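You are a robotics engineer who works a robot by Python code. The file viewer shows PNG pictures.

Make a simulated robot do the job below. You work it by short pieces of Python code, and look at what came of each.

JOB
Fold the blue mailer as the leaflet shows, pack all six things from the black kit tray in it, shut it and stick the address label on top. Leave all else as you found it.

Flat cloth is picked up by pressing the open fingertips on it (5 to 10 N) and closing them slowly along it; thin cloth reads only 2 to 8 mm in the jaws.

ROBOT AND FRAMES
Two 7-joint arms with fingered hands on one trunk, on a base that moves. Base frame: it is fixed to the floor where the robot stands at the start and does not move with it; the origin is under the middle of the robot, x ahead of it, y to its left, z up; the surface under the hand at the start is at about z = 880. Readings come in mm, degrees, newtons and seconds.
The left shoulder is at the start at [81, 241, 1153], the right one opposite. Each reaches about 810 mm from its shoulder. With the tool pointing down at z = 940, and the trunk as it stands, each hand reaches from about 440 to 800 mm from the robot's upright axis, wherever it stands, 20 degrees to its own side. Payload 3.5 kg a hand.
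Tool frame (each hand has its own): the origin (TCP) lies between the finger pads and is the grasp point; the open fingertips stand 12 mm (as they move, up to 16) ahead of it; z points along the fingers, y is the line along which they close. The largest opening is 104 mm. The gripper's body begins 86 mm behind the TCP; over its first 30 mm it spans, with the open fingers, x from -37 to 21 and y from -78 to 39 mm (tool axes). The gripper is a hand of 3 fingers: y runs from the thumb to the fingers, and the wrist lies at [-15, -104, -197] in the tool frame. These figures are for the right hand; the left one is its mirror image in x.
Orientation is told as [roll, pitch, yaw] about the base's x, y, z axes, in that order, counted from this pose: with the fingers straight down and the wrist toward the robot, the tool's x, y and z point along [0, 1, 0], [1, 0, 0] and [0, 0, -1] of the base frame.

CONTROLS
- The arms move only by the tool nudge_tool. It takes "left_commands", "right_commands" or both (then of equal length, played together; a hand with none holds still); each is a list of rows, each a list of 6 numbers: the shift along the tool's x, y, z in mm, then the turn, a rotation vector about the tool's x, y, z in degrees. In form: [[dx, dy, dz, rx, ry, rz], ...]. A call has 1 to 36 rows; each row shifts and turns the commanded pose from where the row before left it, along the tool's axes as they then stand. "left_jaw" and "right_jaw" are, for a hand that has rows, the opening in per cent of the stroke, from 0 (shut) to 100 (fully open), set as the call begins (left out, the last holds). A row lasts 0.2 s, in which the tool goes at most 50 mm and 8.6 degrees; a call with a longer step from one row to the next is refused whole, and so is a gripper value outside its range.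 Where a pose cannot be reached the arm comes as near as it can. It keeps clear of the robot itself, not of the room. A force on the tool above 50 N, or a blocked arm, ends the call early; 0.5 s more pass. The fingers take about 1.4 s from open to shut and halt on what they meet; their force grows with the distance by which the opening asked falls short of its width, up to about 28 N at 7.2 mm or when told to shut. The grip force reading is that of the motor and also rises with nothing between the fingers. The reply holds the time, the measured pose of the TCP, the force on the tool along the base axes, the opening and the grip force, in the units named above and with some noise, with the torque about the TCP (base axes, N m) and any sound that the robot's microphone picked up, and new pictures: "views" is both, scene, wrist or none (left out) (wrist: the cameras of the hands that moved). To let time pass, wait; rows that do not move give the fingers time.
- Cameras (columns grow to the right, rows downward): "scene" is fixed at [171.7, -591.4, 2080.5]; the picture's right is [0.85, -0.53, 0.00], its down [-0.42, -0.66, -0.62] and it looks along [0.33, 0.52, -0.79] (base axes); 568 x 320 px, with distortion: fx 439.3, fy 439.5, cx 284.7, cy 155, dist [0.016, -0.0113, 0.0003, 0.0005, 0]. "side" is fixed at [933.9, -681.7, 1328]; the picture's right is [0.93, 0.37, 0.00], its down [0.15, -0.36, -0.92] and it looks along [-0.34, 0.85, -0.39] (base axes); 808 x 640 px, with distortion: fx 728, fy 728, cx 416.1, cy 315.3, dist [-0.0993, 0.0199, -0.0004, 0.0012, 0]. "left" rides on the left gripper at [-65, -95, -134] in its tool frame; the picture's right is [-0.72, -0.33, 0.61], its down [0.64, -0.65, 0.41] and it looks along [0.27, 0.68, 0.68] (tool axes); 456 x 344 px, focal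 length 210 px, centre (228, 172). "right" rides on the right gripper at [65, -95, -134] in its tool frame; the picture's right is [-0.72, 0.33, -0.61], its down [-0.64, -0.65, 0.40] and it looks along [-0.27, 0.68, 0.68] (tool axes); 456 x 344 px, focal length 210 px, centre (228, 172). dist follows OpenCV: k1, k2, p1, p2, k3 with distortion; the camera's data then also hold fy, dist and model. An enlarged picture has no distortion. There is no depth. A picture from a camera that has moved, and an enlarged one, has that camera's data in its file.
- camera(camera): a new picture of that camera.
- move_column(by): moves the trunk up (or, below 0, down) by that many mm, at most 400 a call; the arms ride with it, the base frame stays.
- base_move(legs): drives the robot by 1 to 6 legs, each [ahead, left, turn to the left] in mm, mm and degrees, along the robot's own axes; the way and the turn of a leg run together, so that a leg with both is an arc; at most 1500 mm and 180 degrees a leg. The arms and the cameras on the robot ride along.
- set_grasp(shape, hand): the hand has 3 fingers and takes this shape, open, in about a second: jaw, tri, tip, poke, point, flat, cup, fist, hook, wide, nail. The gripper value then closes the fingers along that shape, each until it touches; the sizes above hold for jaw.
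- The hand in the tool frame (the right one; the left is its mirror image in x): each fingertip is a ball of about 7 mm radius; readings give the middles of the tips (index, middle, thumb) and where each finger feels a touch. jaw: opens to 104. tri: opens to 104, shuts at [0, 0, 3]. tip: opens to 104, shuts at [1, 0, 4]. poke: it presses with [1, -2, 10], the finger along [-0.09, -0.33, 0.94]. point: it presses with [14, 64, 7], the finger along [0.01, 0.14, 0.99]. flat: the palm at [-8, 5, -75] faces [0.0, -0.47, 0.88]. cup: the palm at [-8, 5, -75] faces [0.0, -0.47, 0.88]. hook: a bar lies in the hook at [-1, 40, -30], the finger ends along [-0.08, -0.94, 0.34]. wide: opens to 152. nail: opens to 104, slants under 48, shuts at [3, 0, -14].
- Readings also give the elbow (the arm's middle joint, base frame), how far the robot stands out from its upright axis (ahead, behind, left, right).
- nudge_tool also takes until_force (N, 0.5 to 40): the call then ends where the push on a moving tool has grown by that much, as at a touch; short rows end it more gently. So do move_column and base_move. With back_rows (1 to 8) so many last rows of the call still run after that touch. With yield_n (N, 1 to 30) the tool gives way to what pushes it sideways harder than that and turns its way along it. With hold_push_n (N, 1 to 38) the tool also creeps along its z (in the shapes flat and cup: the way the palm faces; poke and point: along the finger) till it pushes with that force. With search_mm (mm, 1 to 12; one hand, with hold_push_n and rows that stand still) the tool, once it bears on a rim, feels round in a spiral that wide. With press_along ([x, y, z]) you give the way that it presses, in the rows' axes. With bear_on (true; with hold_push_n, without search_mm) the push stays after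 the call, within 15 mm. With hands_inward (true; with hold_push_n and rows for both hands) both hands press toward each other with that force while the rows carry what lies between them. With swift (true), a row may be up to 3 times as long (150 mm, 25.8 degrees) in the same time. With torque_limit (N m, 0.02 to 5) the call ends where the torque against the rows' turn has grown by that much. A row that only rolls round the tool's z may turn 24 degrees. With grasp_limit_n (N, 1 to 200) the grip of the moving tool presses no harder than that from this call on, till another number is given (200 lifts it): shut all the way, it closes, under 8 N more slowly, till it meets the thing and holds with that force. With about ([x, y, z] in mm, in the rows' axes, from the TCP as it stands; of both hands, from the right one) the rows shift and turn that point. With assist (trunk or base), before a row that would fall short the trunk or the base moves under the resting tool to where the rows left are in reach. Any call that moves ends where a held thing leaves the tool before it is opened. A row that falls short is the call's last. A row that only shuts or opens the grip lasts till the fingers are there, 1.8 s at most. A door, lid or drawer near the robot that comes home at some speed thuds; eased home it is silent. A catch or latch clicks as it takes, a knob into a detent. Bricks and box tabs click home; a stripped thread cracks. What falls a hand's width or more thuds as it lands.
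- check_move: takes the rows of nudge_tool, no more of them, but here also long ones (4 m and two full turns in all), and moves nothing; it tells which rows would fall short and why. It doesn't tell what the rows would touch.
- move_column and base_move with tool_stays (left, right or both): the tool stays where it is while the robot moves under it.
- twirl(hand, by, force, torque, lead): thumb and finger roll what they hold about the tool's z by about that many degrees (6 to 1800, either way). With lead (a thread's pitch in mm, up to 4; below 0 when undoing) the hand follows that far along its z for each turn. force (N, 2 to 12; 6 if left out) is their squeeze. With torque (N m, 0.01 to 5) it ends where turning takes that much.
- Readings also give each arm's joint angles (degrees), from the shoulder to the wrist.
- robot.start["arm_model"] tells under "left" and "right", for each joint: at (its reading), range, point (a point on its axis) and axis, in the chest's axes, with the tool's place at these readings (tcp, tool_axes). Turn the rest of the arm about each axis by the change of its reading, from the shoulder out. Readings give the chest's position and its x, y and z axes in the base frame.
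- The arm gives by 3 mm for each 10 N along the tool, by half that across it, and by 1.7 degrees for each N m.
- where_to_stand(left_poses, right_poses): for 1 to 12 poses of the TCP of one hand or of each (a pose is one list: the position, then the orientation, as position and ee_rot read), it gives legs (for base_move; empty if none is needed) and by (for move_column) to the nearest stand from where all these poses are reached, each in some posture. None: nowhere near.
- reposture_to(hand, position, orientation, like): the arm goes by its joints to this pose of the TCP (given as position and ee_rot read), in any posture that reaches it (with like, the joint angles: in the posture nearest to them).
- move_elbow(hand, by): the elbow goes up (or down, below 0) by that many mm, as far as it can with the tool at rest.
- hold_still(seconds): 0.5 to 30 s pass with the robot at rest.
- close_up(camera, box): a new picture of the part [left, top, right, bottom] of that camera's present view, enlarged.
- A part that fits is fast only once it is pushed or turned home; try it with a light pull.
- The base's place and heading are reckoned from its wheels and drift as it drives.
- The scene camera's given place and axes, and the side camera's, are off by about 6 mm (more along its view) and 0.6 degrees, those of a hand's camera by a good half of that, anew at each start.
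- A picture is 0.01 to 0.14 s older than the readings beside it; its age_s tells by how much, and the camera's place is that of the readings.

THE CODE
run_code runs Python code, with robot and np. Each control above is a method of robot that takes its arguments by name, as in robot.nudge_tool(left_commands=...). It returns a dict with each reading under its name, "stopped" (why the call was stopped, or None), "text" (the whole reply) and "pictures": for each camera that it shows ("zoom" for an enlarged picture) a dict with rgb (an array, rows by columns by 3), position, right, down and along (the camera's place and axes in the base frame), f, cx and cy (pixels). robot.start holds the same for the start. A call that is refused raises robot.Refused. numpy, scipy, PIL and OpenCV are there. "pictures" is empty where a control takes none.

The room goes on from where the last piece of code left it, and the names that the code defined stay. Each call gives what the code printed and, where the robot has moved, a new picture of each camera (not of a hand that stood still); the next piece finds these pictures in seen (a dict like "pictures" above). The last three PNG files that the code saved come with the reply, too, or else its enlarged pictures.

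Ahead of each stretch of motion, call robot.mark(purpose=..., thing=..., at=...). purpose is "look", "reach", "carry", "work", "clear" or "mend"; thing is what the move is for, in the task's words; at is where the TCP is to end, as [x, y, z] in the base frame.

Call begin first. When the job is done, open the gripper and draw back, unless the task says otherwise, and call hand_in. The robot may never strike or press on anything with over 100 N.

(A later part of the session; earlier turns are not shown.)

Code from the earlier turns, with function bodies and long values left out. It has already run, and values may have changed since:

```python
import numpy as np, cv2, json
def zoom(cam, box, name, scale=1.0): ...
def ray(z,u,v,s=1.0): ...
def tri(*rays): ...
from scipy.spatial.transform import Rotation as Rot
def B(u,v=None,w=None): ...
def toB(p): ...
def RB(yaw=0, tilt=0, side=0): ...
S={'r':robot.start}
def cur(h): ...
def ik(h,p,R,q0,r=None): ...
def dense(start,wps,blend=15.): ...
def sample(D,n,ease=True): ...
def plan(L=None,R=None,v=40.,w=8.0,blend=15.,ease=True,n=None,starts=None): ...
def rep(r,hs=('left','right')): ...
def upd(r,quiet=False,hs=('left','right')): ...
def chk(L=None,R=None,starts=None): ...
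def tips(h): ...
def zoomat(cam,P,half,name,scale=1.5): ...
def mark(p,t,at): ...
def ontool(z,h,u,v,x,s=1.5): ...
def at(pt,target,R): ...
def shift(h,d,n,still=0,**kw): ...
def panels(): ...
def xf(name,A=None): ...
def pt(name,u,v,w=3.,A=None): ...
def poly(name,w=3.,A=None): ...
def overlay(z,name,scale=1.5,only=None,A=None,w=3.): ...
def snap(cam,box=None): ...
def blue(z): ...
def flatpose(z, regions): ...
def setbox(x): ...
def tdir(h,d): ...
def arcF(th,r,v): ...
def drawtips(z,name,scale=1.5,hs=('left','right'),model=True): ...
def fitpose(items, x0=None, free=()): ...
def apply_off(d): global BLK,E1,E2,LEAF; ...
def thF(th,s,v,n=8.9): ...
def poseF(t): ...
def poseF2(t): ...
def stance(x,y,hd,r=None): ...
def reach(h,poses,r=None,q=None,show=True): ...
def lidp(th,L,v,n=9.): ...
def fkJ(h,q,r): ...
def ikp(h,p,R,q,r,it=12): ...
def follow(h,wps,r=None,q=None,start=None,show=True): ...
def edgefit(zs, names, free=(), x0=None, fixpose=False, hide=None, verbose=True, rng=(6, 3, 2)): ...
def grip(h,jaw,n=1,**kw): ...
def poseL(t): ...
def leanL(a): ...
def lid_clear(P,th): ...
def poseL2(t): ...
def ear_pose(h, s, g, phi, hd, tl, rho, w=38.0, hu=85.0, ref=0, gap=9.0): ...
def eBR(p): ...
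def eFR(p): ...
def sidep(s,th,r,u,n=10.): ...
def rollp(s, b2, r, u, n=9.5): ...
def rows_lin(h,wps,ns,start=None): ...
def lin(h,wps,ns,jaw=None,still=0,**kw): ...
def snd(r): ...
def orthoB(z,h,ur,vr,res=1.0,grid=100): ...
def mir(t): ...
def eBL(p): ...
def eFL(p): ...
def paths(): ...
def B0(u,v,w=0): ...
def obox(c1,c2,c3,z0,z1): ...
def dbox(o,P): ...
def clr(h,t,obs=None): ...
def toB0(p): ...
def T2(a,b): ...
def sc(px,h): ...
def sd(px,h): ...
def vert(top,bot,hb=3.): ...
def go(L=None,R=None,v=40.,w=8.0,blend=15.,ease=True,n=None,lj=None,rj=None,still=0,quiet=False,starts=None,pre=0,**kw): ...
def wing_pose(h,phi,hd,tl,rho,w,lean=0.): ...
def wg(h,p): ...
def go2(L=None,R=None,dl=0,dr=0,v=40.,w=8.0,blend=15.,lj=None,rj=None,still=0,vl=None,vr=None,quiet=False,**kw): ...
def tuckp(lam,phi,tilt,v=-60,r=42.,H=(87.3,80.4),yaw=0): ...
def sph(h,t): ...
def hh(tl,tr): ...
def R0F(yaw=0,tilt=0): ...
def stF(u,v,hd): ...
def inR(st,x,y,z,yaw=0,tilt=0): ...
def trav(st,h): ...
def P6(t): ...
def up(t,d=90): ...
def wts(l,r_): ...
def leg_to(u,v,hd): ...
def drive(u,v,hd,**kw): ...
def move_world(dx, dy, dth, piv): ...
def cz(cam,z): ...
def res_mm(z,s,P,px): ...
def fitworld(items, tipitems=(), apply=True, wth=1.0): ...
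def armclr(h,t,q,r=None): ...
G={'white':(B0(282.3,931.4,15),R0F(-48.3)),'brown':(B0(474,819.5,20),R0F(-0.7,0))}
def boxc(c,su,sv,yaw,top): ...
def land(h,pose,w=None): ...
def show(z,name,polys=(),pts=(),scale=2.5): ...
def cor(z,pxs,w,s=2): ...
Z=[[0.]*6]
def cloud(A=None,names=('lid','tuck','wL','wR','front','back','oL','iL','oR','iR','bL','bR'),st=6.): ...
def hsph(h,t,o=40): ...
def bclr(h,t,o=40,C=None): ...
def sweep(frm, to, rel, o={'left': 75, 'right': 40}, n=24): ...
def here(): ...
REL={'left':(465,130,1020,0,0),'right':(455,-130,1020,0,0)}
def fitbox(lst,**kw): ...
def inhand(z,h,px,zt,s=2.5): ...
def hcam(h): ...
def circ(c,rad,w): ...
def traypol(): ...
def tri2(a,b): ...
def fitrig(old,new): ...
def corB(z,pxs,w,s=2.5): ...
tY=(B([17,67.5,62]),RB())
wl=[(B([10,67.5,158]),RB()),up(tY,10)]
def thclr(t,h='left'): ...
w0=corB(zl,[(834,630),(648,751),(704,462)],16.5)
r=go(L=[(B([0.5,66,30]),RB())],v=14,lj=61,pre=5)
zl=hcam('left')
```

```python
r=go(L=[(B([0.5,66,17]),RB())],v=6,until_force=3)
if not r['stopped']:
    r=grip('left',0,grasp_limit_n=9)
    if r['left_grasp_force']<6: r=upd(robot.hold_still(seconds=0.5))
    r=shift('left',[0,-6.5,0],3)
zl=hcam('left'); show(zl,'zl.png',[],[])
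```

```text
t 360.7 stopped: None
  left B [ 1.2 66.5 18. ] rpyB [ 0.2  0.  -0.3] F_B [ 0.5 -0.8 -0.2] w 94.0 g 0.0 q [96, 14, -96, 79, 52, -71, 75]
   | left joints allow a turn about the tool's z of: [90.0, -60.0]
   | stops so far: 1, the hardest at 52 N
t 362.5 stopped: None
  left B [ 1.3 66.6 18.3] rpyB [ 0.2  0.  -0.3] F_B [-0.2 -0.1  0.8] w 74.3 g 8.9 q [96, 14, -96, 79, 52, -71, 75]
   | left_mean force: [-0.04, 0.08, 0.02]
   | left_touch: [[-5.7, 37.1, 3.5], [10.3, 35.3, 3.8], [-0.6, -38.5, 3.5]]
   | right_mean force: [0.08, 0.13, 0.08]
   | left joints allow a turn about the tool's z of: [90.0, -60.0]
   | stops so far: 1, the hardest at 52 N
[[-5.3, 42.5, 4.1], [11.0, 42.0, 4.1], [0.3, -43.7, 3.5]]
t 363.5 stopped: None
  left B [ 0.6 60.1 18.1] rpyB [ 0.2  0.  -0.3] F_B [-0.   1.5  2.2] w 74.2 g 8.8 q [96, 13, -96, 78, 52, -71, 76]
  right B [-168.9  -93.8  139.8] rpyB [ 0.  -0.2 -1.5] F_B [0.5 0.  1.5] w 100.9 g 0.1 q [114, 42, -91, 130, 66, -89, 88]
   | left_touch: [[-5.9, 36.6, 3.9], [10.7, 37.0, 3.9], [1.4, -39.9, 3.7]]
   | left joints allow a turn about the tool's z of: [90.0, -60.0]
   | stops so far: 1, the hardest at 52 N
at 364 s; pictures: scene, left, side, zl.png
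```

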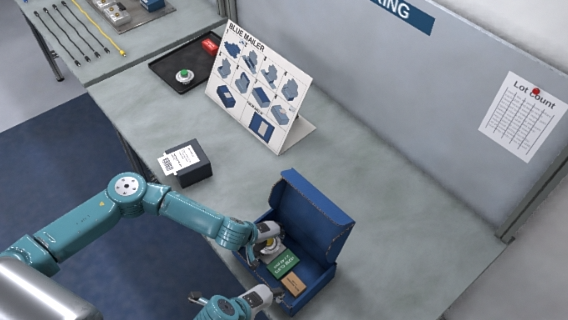

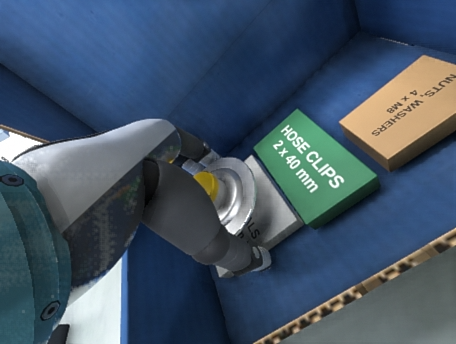

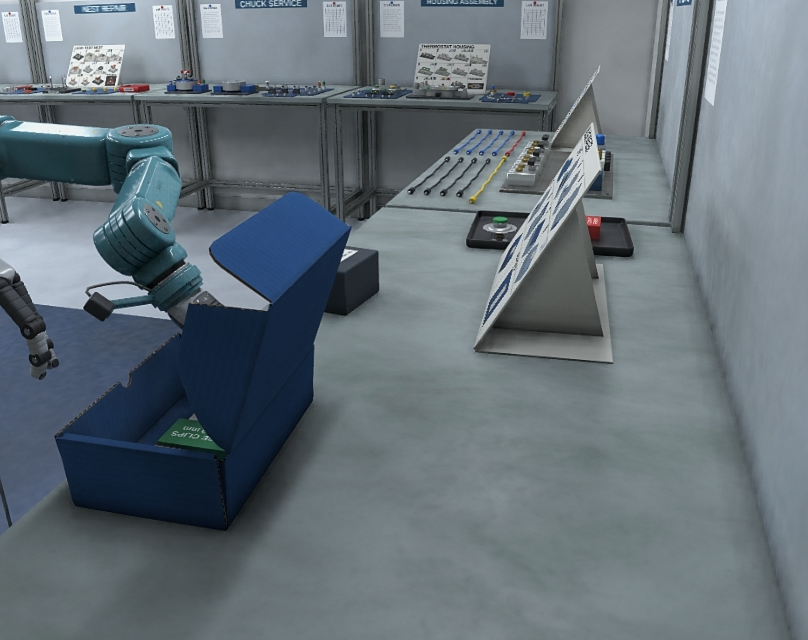

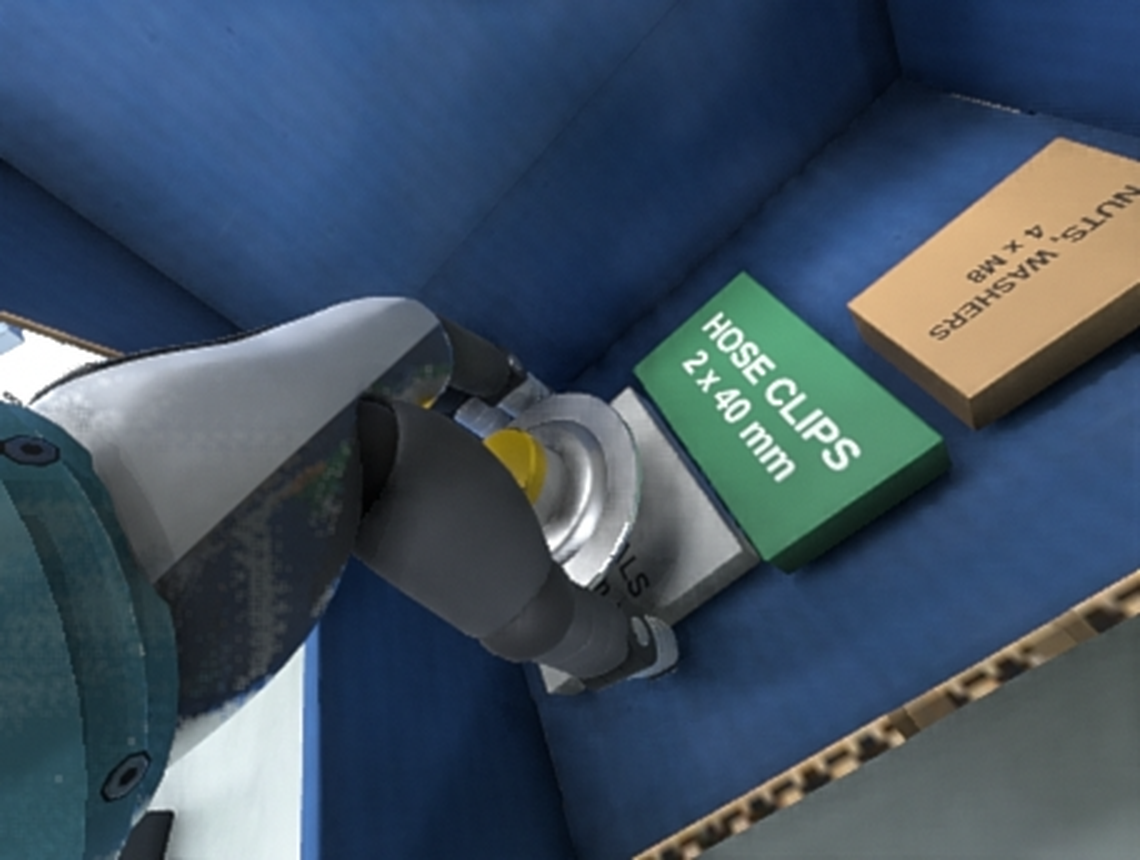

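```python
tl=inR(S['r'],*REL['left'])
mark('clear','white box and yellow thermostat',tl[0])
r=go(L=[(B([0.5,60,140]),RB()),tl],v=36,blend=26,lj=61,pre=3)
G['red']=(B0(463,899.5,21),R0F(-4.6))
for T,yw in [((-305,800,-5),25),((-305,780,-8),30),((-305,760,-12),30),((-305,830,0),20),((-305,830,0),0)]:
    st=stF(*T); Rg=R0F(yw); G['gth']=(B0(266.5,822.5,48)+Rg@np.array([2.5,0,0]),Rg)
    print(T,yw,sweep(here(),np.array(T,float),REL,{'left':92,'right':100}))
    a=inR(st,*REL['left']); b=inR(st,*REL['right'])
    ql,_=follow('left',[up(G['red'],70),G['red']],r=st); qr,_=follow('right',[up(G['gth'],50),G['gth']],r=st)
    print(hh(G['red'],G['gth']),hh(up(G['red'],70),up(G['gth'],50)),armclr('right',G['gth'],qr,st),armclr('left',G['red'],ql,st))
```

```text
t 367.6 stopped: None
  left B [-154.2  166.8  139.2] rpyB [-0.5  0.1 -1.4] F_B [ 0.1  0.9 -0.6] w 93.4 g 0.1 q [111, 42, -87, 129, 66, -90, 87]
   | left joints allow a turn about the tool's z of: [230.0, -130.0]
   | stops so far: 1, the hardest at 52 N
(-305, 800, -5) 25 {('left', 'box'): (58, 0), ('left', 'block'): (105, 8), ('left', 'leaf'): (161, 21), ('right', 'box'): (46, 7), ('right', 'block'): (106, 16), ('right', 'leaf'): (131, 24), ('base', 'u'): np.float64(-304.9999845519109)}
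   left [101, 8, -85, 29, 71, -59, 25] err 0.0 margin 20 elbowB [  71. 1021.  275.]
   left [94, 7, -86, 26, 69, -52, 26] err 0.0 margin 24 elbowB [  70. 1014.  239.]
   right [104, 7, -90, 82, 66, -65, 50] err 0.0 margin 18 elbowB [ 42. 517. 289.]
   right [99, 7, -93, 82, 61, -62, 53] err 0.0 margin 30 elbowB [ 43. 517. 262.]
(31, (np.int64(4), np.int64(3))) (43, (np.int64(4), np.int64(3))) (161, 98) (155, 103)
(-305, 780, -8) 30 {('left', 'box'): (58, 0), ('left', 'block'): (105, 9), ('left', 'leaf'): (144, 22), ('right', 'box'): (46, 7), ('right', 'block'): (106, 17), ('right', 'leaf'): (138, 24), ('base', 'u'): np.float64(-304.9998579619229)}
   left [101, 20, -86, 44, 69, -61, 31] err 0.0 margin 20 elbowB [  80. 1045.  274.]
   left [94, 20, -87, 42, 67, -54, 33] err 0.0 margin 40 elbowB [  80. 1042.  239.]
   right [103, 0, -89, 73, 70, -62, 41] err 0.0 margin 17 elbowB [ 31. 518. 286.]
   right [98, 0, -92, 73, 65, -58, 43] err 0.0 margin 23 elbowB [ 32. 518. 259.]
(32, (np.int64(4), np.int64(3))) (44, (np.int64(4), np.int64(3))) (155, 99) (155, 103)
(-305, 760, -12) 30 {('left', 'box'): (58, 0), ('left', 'block'): (105, 9), ('left', 'leaf'): (118, 24), ('right', 'box'): (46, 8), ('right', 'block'): (107, 18), ('right', 'leaf'): (149, 24), ('base', 'u'): np.float64(-304.9994906821848)}
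   left [101, 33, -87, 55, 68, -62, 35] err 0.0 margin 19 elbowB [  87. 1060.  273.]
   left [94, 32, -88, 54, 65, -54, 37] err 0.0 margin 52 elbowB [  87. 1057.  241.]
   right [103, -11, -89, 63, 71, -61, 36] err 0.0 margin 12 elbowB [ 13. 529. 285.]
   right [98, -11, -92, 63, 67, -57, 38] err 0.0 margin 12 elbowB [ 13. 529. 257.]
(32, (np.int64(4), np.int64(3))) (44, (np.int64(4), np.int64(3))) (155, 99) (155, 103)
(-305, 830, 0) 20 {('left', 'box'): (58, 0), ('left', 'block'): (105, 8), ('left', 'leaf'): (184, 19), ('right', 'box'): (46, 6), ('right', 'block'): (106, 15), ('right', 'leaf'): (122, 24), ('base', 'u'): np.float64(-304.99991197424373)}
   left [101, -13, -83, 3, 75, -52, 14] err 15.6 margin 1 elbowB [  44. 1003.  275.]
   left [94, -8, -88, 13, 72, -47, 23] err 17.4 margin 1 elbowB [ 41. 996. 239.]
   right [105, 19, -91, 93, 63, -69, 59] err 0.0 margin 18 elbowB [ 56. 517. 292.]
   right [100, 19, -94, 93, 57, -66, 62] err 0.0 margin 42 elbowB [ 57. 517. 265.]
(30, (np.int64(4), np.int64(3))) (43, (np.int64(4), np.int64(3))) (167, 97) (164, 103)
(-305, 830, 0) 0 {('left', 'box'): (58, 0), ('left', 'block'): (105, 8), ('left', 'leaf'): (184, 19), ('right', 'box'): (46, 6), ('right', 'block'): (106, 15), ('right', 'leaf'): (122, 24), ('base', 'u'): np.float64(-304.99991197424373)}
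   left [101, -13, -83, 3, 75, -52, 14] err 15.6 margin 1 elbowB [  44. 1003.  275.]
   left [94, -8, -88, 13, 72, -47, 23] err 17.4 margin 1 elbowB [ 41. 996. 239.]
   right [107, 14, -94, 91, 61, -80, 81] err 0.0 margin 18 elbowB [ 60. 547. 305.]
   right [102, 13, -97, 91, 55, -77, 84] err 0.0 margin 36 elbowB [ 62. 548. 277.]
(31, (np.int64(4), np.int64(3))) (43, (np.int64(4), np.int64(3))) (187, 86) (164, 103)
at 368 s; pictures: scene, left, side
```

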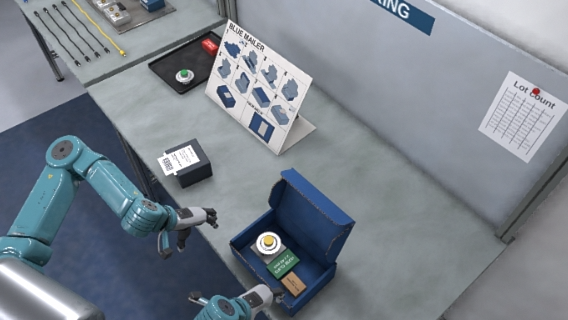

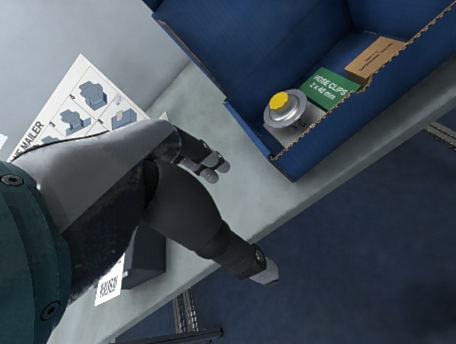

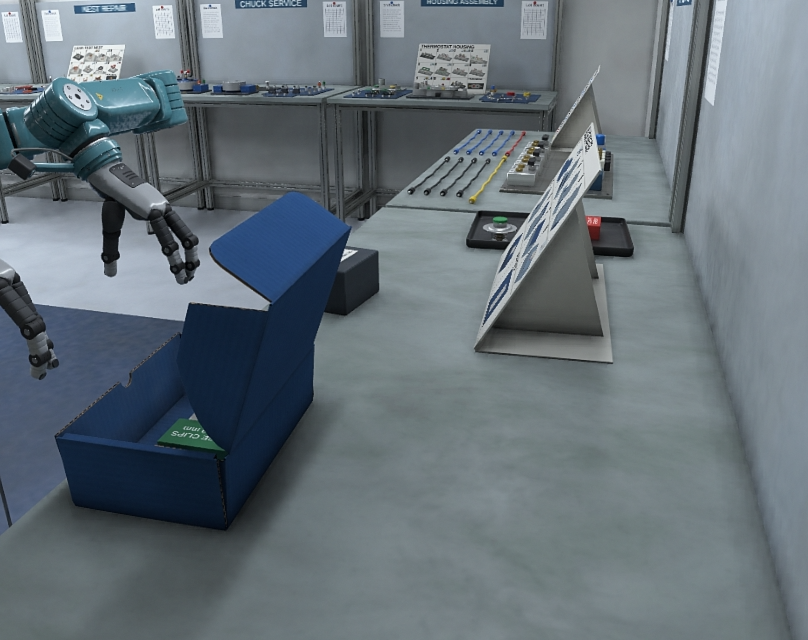

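```python
mark('reach','red box and green thermostat in the kit tray',G['red'][0])
r=drive(-302,765,-8)
IT_={'red':((463,902),32.5,75.5,-4.6,30)}; TH={'g':(266.5,822.5)}
c=(B0(463,902,30)+B0(266,822,50))/2
zl=zoomat('left',c,115,'zl.png',2.5); zr=zoomat('right',c,115,'zr.png',2.5)
show(zl,'zl.png',traypol()); show(zr,'zr.png',traypol())
```

```text
t 371.8 leg [254. 721.  -4.] -> [-305.  780.] -8.9 stopped None []
at 372 s; pictures: scene, right, left, side, zl.png, zr.png
```

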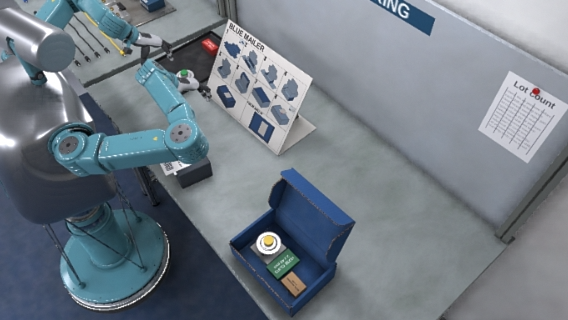

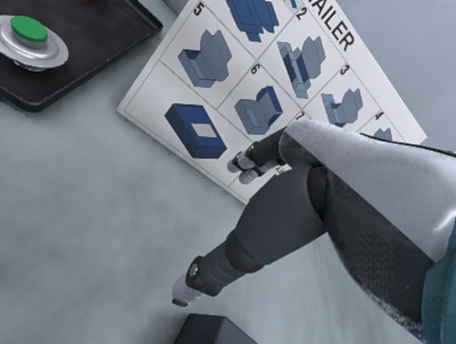

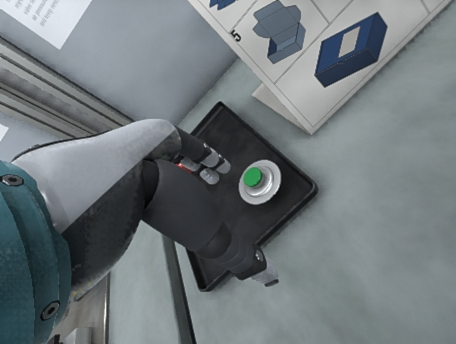

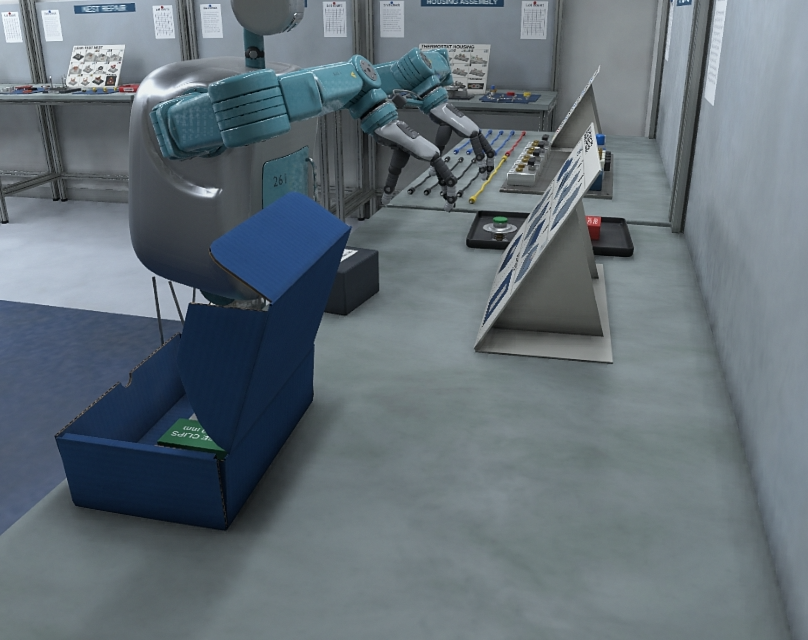

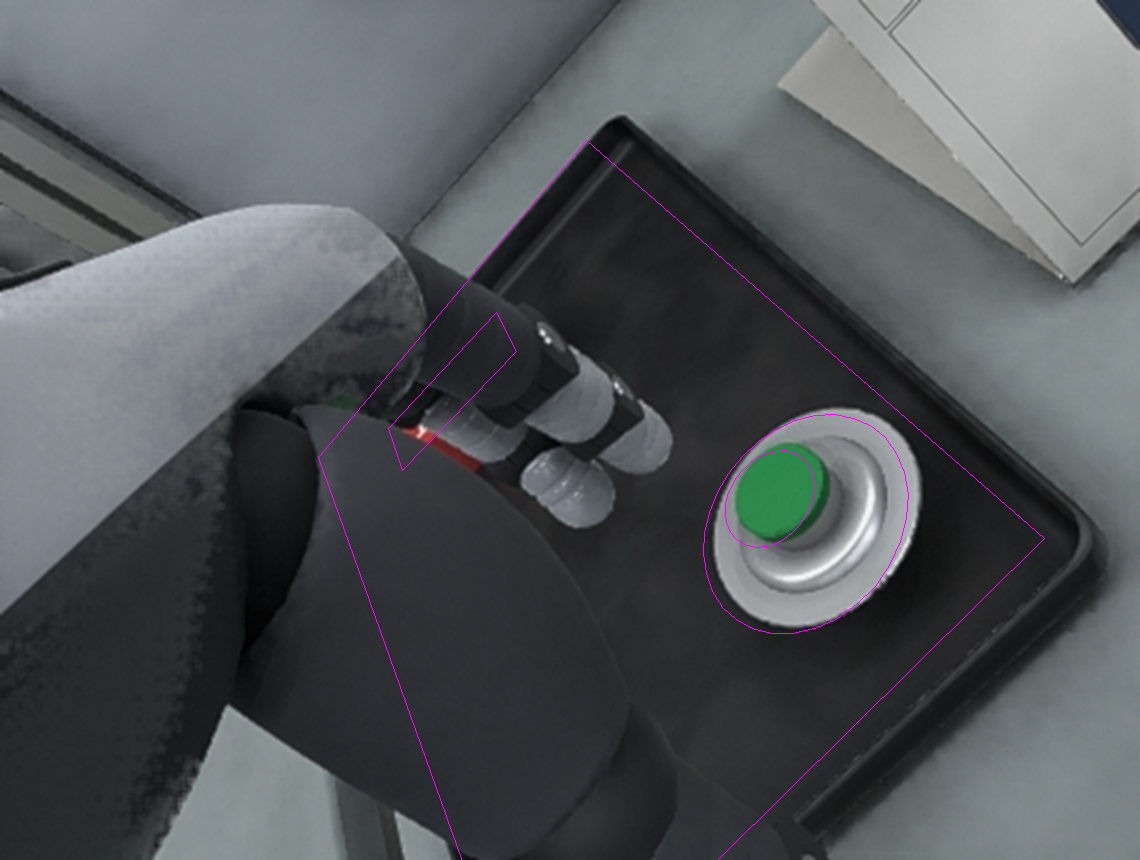

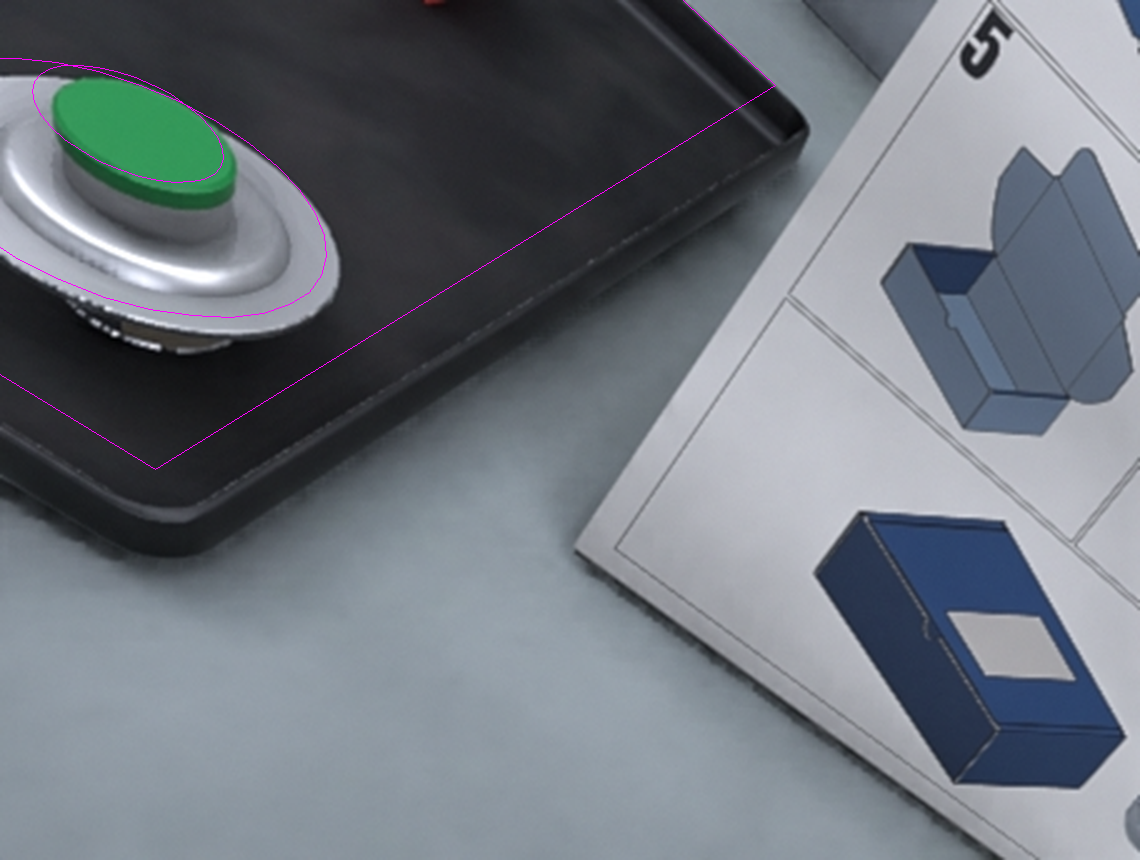

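```python
gc,e=tri(ray(zl,780,490,2.5),ray(zr,143,136,2.5)); print(toB0(gc),e)
# tray far-right outer corner, as seen before and now, for the heading
fr,e=tri(ray(zl,621,116,2.5),ray(zr,808,128,2.5)); print(toB0(fr),e)
zleaf=cz('scene',zoom('scene',[195,85,315,160],'leaf_s.png',2.0))
zleafL=cz('left',zoom('left',[285,0,425,105],'leaf_l.png',2.0))
zleafR=cz('right',zoom('right',[140,80,270,178],'leaf_r.png',2.0))
```

```text
[263.7 818.2  52.1] [0.1, 0.1]
[522.3 760.   20.2] [0.3, 0.3]
at 372 s; pictures: leaf_s.png, leaf_l.png, leaf_r.png
```

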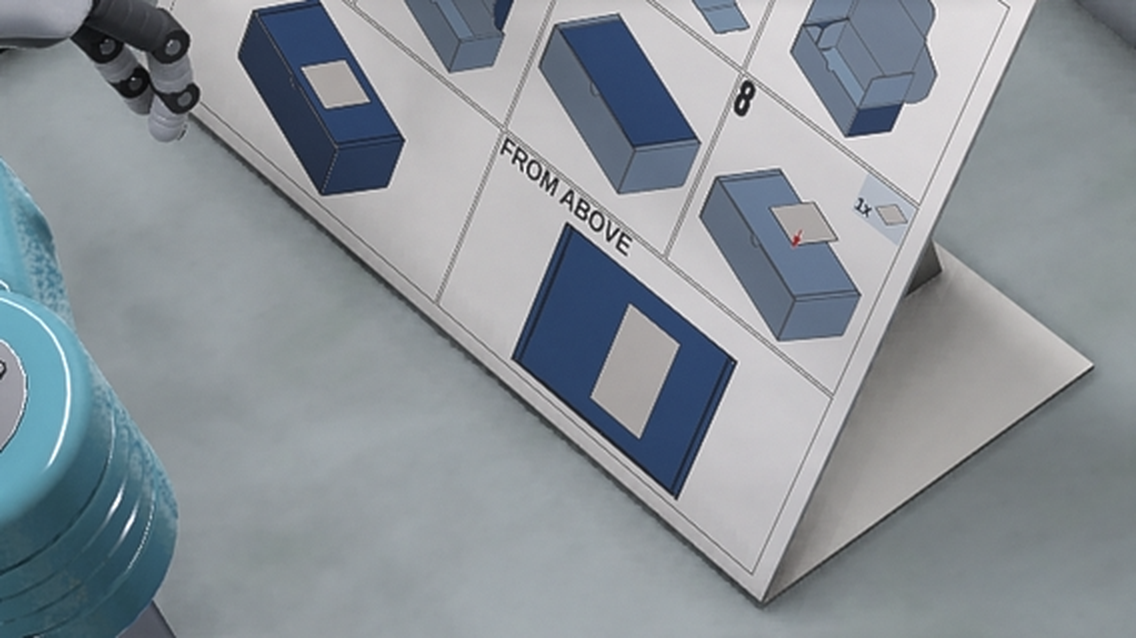

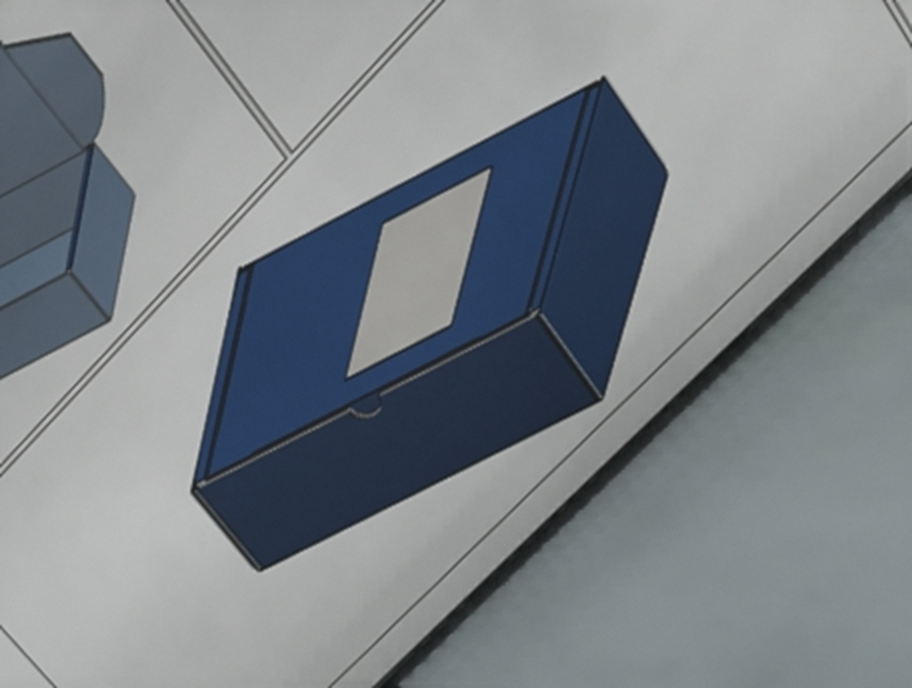

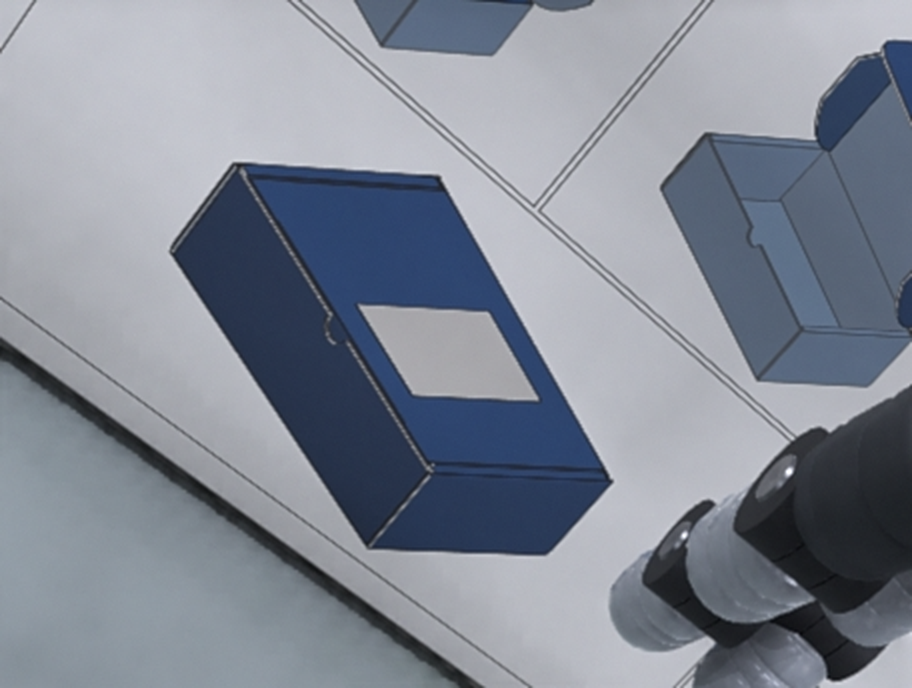

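```python
def rect(corn,lab):
    # corn: front-left, front-right, back-right, back-left of the box top
    H=cv2.getPerspectiveTransform(np.float32(corn),np.float32([[-84,126],[-84,-126],[84,-126],[84,126]]))
    q=cv2.perspectiveTransform(np.float32([lab]),H)[0]; print(np.round(q).tolist(),'centre',np.round(q.mean(0),1))
rect([(512,358),(677,498),(737,362),(569,223)],[(590,396),(639,439),(680,345),(631,302)])
rect([(194,487),(538,312),(605,77),(240,268)],[(346,380),(453,324),(492,166),(384,223)])
rect([(237,163),(431,472),(611,481),(440,177)],[(357,304),(412,396),(540,402),(489,311)])
```

```text
[[-58.0, 19.0], [-60.0, -56.0], [57.0, -56.0], [59.0, 19.0]] centre [ -0.5 -18.5]
[[-58.0, 19.0], [-56.0, -58.0], [60.0, -56.0], [59.0, 19.0]] centre [  1.3 -18.9]
[[-56.0, 19.0], [-57.0, -57.0], [59.0, -56.0], [60.0, 20.0]] centre [  1.4 -18.6]
at 372 s; pictures: none, as the robot has not moved
```

```python
LABC=(0.5,-18.7)
d=B0(264.5,818.3)-B0(266.5,822.5); move_world(d[0],d[1],0,B0(266,822))
print(here(),toB0(cur('left')[0]),toB0(cur('right')[0]))
def simrows(h,rows):
    p,R=cur(h); out=[]
    for x in rows:
        p=p+R@np.array(x[:3]); R=R@Rot.from_rotvec(np.radians(x[3:])).as_matrix(); out.append((p,R))
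    return out
def sync(L,R,dl=0,dr=0,vl=40,vr=40,blend=15,w=8):
    a=simrows('left',[[0.]*6]*dl+plan(L,None,vl,w,blend)['left']); b=simrows('right',[[0.]*6]*dr+plan(None,R,vr,w,blend)['right'])
    N=max(len(a),len(b)); a+=[a[-1]]*(N-len(a)); b+=[b[-1]]*(N-len(b))
    return [hh(x,y)[0] for x,y in zip(a,b)]
G['red']=(B0(463,899.5,21),R0F(-4.6)); Rg=R0F(12); G['gth']=(B0(266.5,822.5,48)+Rg@np.array([2.5,0,0]),Rg)
wl=[up(G['red'],85),up(G['red'],32)]; wr=[up(G['gth'],55),up(G['gth'],24)]
follow('left',wl+[G['red']]); follow('right',wr+[G['gth']])
for dr in(0,2,4): print(dr,sync(wl,wr,0,dr,blend=25))
print(hh(G['red'],G['gth']))
```

```text
[-302.8  784.2   -8.9] [180.4 841.  139.6] [133.7 585.6 140.7]
   left [102, 24, -86, 50, 69, -63, 35] err 0.0 margin 20 elbowB [  89. 1061.  281.]
   left [97, 24, -87, 51, 66, -58, 37] err 0.0 margin 47 elbowB [  88. 1062.  255.]
   left [94, 24, -88, 49, 64, -55, 38] err 0.0 margin 47 elbowB [  88. 1059.  240.]
   right [106, -4, -92, 75, 64, -71, 64] err 0.0 margin 17 elbowB [ 37. 536. 300.]
   right [103, -4, -94, 76, 61, -69, 66] err 0.0 margin 19 elbowB [ 38. 536. 283.]
   right [101, -4, -95, 76, 58, -67, 67] err 0.0 margin 19 elbowB [ 38. 536. 269.]
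0 [81, 72, 67, 70, 66, 47, 37, 42, 51, 42, 34]
2 [91, 107, 121, 128, 129, 113, 96, 84, 63, 36, 30, 34]
4 [91, 107, 132, 161, 182, 183, 166, 151, 127, 92, 56, 32, 30, 34]
(30, (np.int64(4), np.int64(3)))
at 372 s; pictures: none, as the robot has not moved
```

```python
mark('reach','red box and green thermostat',G['red'][0])
r=go2(L=wl,R=wr,dr=1,v=38,blend=25,lj=35,rj=47)
zl=zoomat('left',G['red'][0],80,'zl.png',2.5); show(zl,'zl.png',traypol(),land('left',G['red'],30))
zr=zoomat('right',G['gth'][0],70,'zr.png',2.5); show(zr,'zr.png',traypol(),land('right',G['gth']))
for h in('left','right'): print(toB0(cur(h)[0]),S['r'][h+'_fingertips'])
```

```text
t 374.4 stopped: None
  left B [441.  912.   54.2] rpyB [-0.1  0.1 -2.6] F_B [ 0.5 -0.6 -0.3] w 52.6 g 0.1 q [97, 23, -88, 50, 67, -58, 37]
  right B [247.8 832.   73.8] rpyB [ 0.3 -0.1 13.9] F_B [ 0.2 -0.5 -0.2] w 48.3 g 0.1 q [103, -4, -94, 76, 61, -69, 66]
   | left joints allow a turn about the tool's z of: [30.0, -40.0]
   | right joints allow a turn about the tool's z of: [50.0, -80.0]
   | stops so far: 1, the hardest at 52 N
[463.7 898.   54.2] [[-6.4, 34.2, 3.4], [10.8, 32.4, 4.2], [-0.1, -34.7, 3.5]]
[267.8 824.6  73.8] [[5.3, 30.7, 3.7], [-11.9, 31.5, 3.6], [0.4, -32.4, 3.2]]
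at 374 s; pictures: scene, right, left, side, zl.png, zr.png
```

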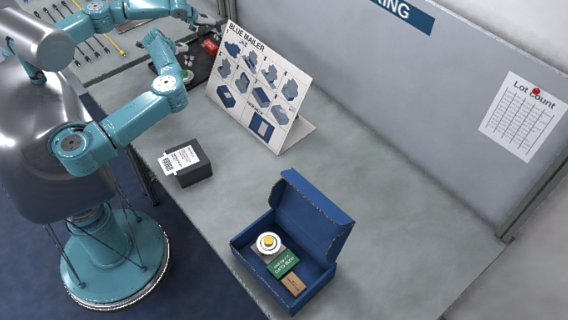

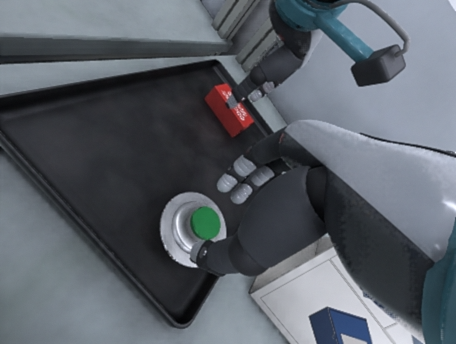

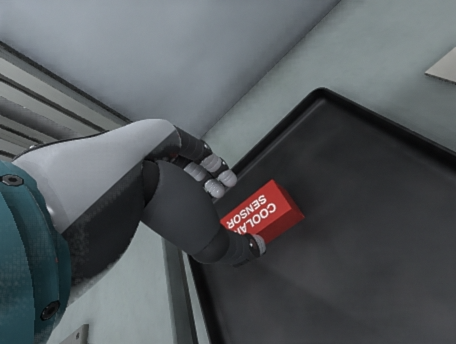

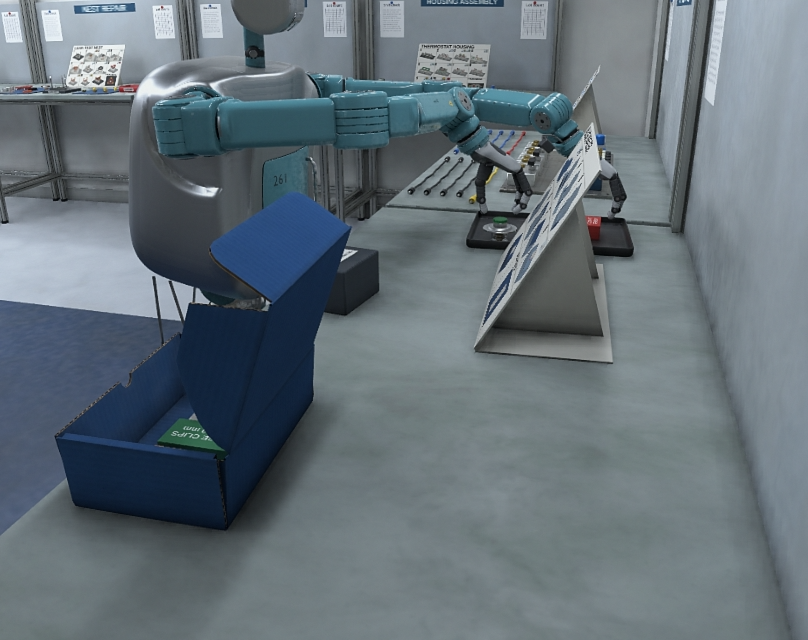

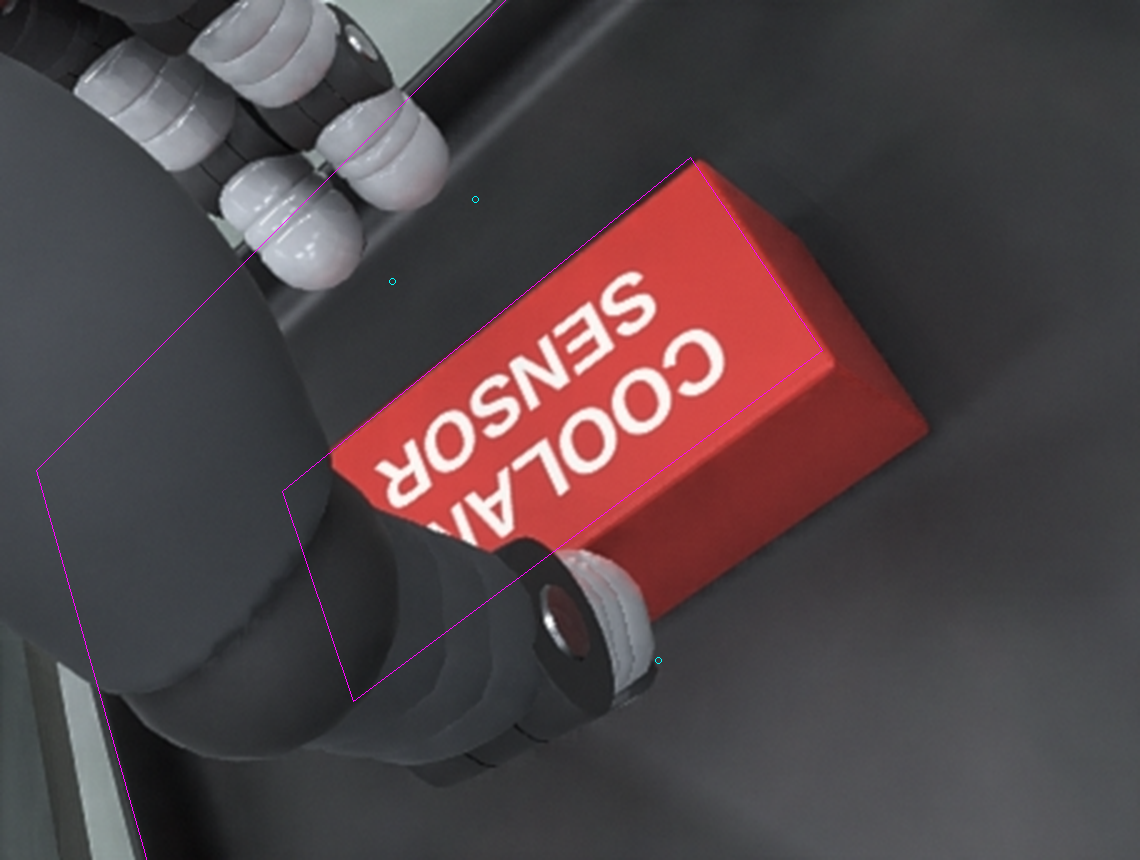

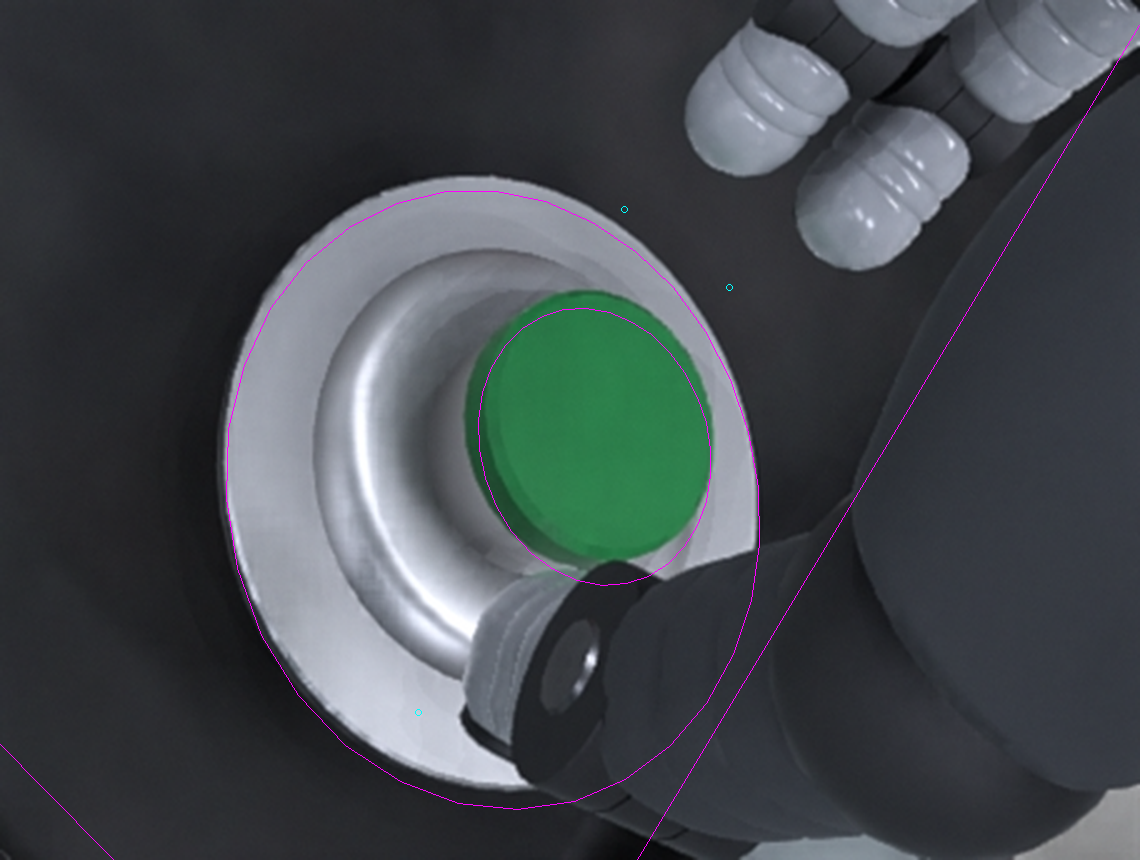

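```python
G['red']=(B0(462.3,899.3,22),R0F(-4.6)); G['gth']=(B0(268.3,823.3,48)+Rg@np.array([2.0,0,0]),Rg)
r=go(L=[G['red']],R=[G['gth']],v=6,until_force=2.5)
for h in('left','right'): print(toB0(cur(h)[0]))
if not r['stopped']:
    r=upd(robot.nudge_tool(left_commands=Z,right_commands=Z,left_jaw=0,right_jaw=0,grasp_limit_n=15))
    if min(r['left_grasp_force'],r['right_grasp_force'])<11: r=upd(robot.hold_still(seconds=0.5))
    print(r['left_fingertips'],r['right_fingertips'])
```

```text
t 376.5 stopped: None
  left B [439.  915.1  20.5] rpyB [-0.1  0.1 -2.6] F_B [-0.5  0.3 -0.4] w 52.6 g 0.0 q [94, 23, -88, 49, 65, -55, 38]
  right B [246.7 832.3  47.1] rpyB [-0.3  0.  13.8] F_B [ 0.5 -0.1  0.4] w 48.3 g 0.0 q [99, -4, -93, 75, 56, -69, 66]
   | left joints allow a turn about the tool's z of: [30.0, -40.0]
   | right joints allow a turn about the tool's z of: [40.0, -80.0]
   | stops so far: 1, the hardest at 52 N
[461.8 901.1  20.5]
[266.8 824.9  47.1]
t 378.4 stopped: None
  left B [439.  914.9  20.6] rpyB [-0.1  0.2 -2.6] F_B [-0.4 -0.2 -0.6] w 29.2 g 15.1 q [94, 23, -88, 49, 65, -55, 38]
  right B [246.4 832.5  47.5] rpyB [-0.3 -0.1 13.8] F_B [1.5 0.4 1.6] w 24.6 g 10.6 q [99, -4, -93, 75, 56, -69, 66]
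   | left_mean force: [-0.01, -0.11, -0.06]
   | left_touch: [[-5.8, 14.9, 4.2], [10.6, 15.6, 4.0], [-0.1, -19.2, 2.7]]
   | right_mean force: [0.01, 0.0, 0.56]
   | right_touch: [[5.8, 15.9, 4.8], [-8.5, 14.2, 1.8], [0.9, -14.4, 3.4]]
   | left joints allow a turn about the tool's z of: [30.0, -40.0]
   | right joints allow a turn about the tool's z of: [40.0, -80.0]
   | stops so far: 1, the hardest at 52 N
t 379.0 stopped: None
  left B [439.  914.9  20.7] rpyB [-0.1  0.1 -2.6] F_B [ 0.4 -0.2  0.9] w 28.1 g 15.6 q [94, 23, -88, 49, 65, -55, 38]
  right B [246.3 832.9  47.8] rpyB [-0.3 -0.1 13.8] F_B [0.8 0.3 1.3] w 24.1 g 10.5 q [99, -4, -93, 75, 56, -69, 66]
   | left_mean force: [0.22, 0.15, 0.0]
   | left_touch: [[-5.9, 15.2, 3.0], [12.2, 15.5, 3.8], [0.2, -19.3, 2.7]]
   | right_mean force: [0.33, 0.34, 1.5]
   | right_touch: [[6.7, 14.5, 6.0], [-9.0, 13.6, 2.5], [0.1, -14.2, 3.0]]
   | stops so far: 1, the hardest at 52 N
[[-6.1, 19.0, 4.6], [11.8, 19.7, 3.5], [-0.2, -25.2, 2.7]] [[5.8, 17.9, 4.7], [-10.6, 19.9, 3.1], [-0.3, -18.7, 3.2]]
at 379 s; pictures: scene, right, left, side
```

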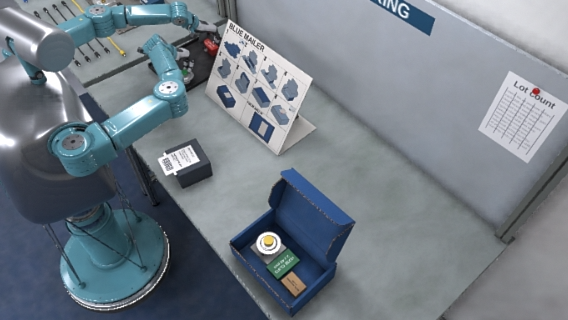

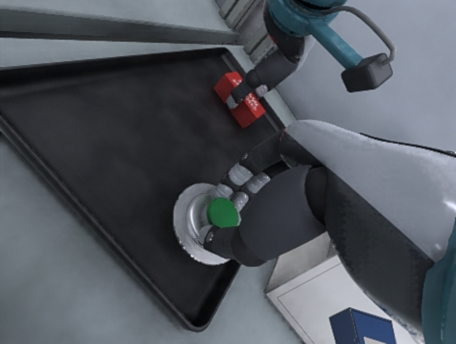

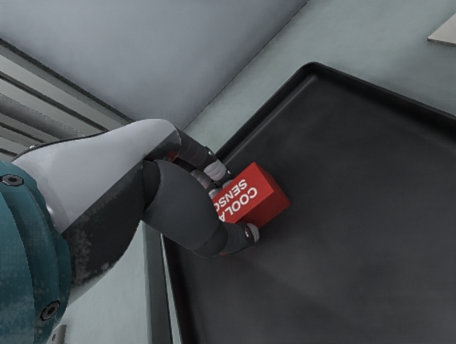

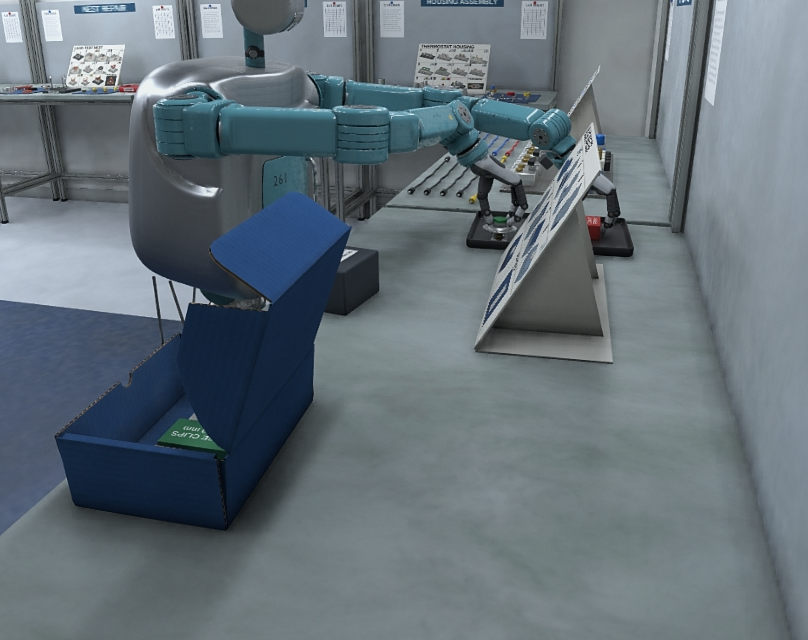

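```python
RELg=(455,-130,1040,0,0)
tl=inR(S['r'],*REL['left']); tr=inR(S['r'],*RELg)
wl=[up(cur('left'),85),tl]; wr=[up(cur('right'),75),tr]
for dl in(0,1,2): print(dl,sync(wl,wr,dl,0,34,30,blend=30))
mark('carry','red box and green thermostat to the mailer',B([-25,-14,40]))
r=go2(L=wl,R=wr,dl=1,vl=34,vr=30,blend=30)
zr=zoomat('right',cur('right')[0],70,'zr.png',2.0)
```

```text
0 [30, 32, 33, 30, 29, 34, 45, 57, 59, 53, 54, 66, 79, 87]
1 [24, 21, 24, 34, 44, 50, 60, 71, 82, 82, 78, 79, 84, 87]
2 [24, 18, 21, 32, 52, 67, 75, 85, 98, 108, 105, 102, 98, 93, 87]
t 382.4 stopped: None
  left B [156.3 845.4 139.3] rpyB [ 0.  -0.2 -7.2] F_B [ 0.6 -0.2 -0.3] w 27.7 g 15.1 q [110, 42, -86, 130, 66, -92, 86]
  right B [115.9 588.4 158.7] rpyB [ 0.2  0.1 -7. ] F_B [ 0.4 -0.3 -0.6] w 23.1 g 14.8 q [111, 42, -82, 130, 69, -95, 86]
   | left_touch: [[-5.8, 15.0, 4.0], [11.2, 15.0, 3.9], [1.5, -19.0, 3.1]]
   | right_touch: [[5.7, 14.9, 3.6], [-8.8, 13.8, 2.0], [0.7, -15.7, 3.0]]
   | left joints allow a turn about the tool's z of: [230.0, -130.0]
   | right joints allow a turn about the tool's z of: [130.0, -230.0]
   | stops so far: 1, the hardest at 52 N
at 382 s; pictures: scene, right, left, side, zr.png
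```

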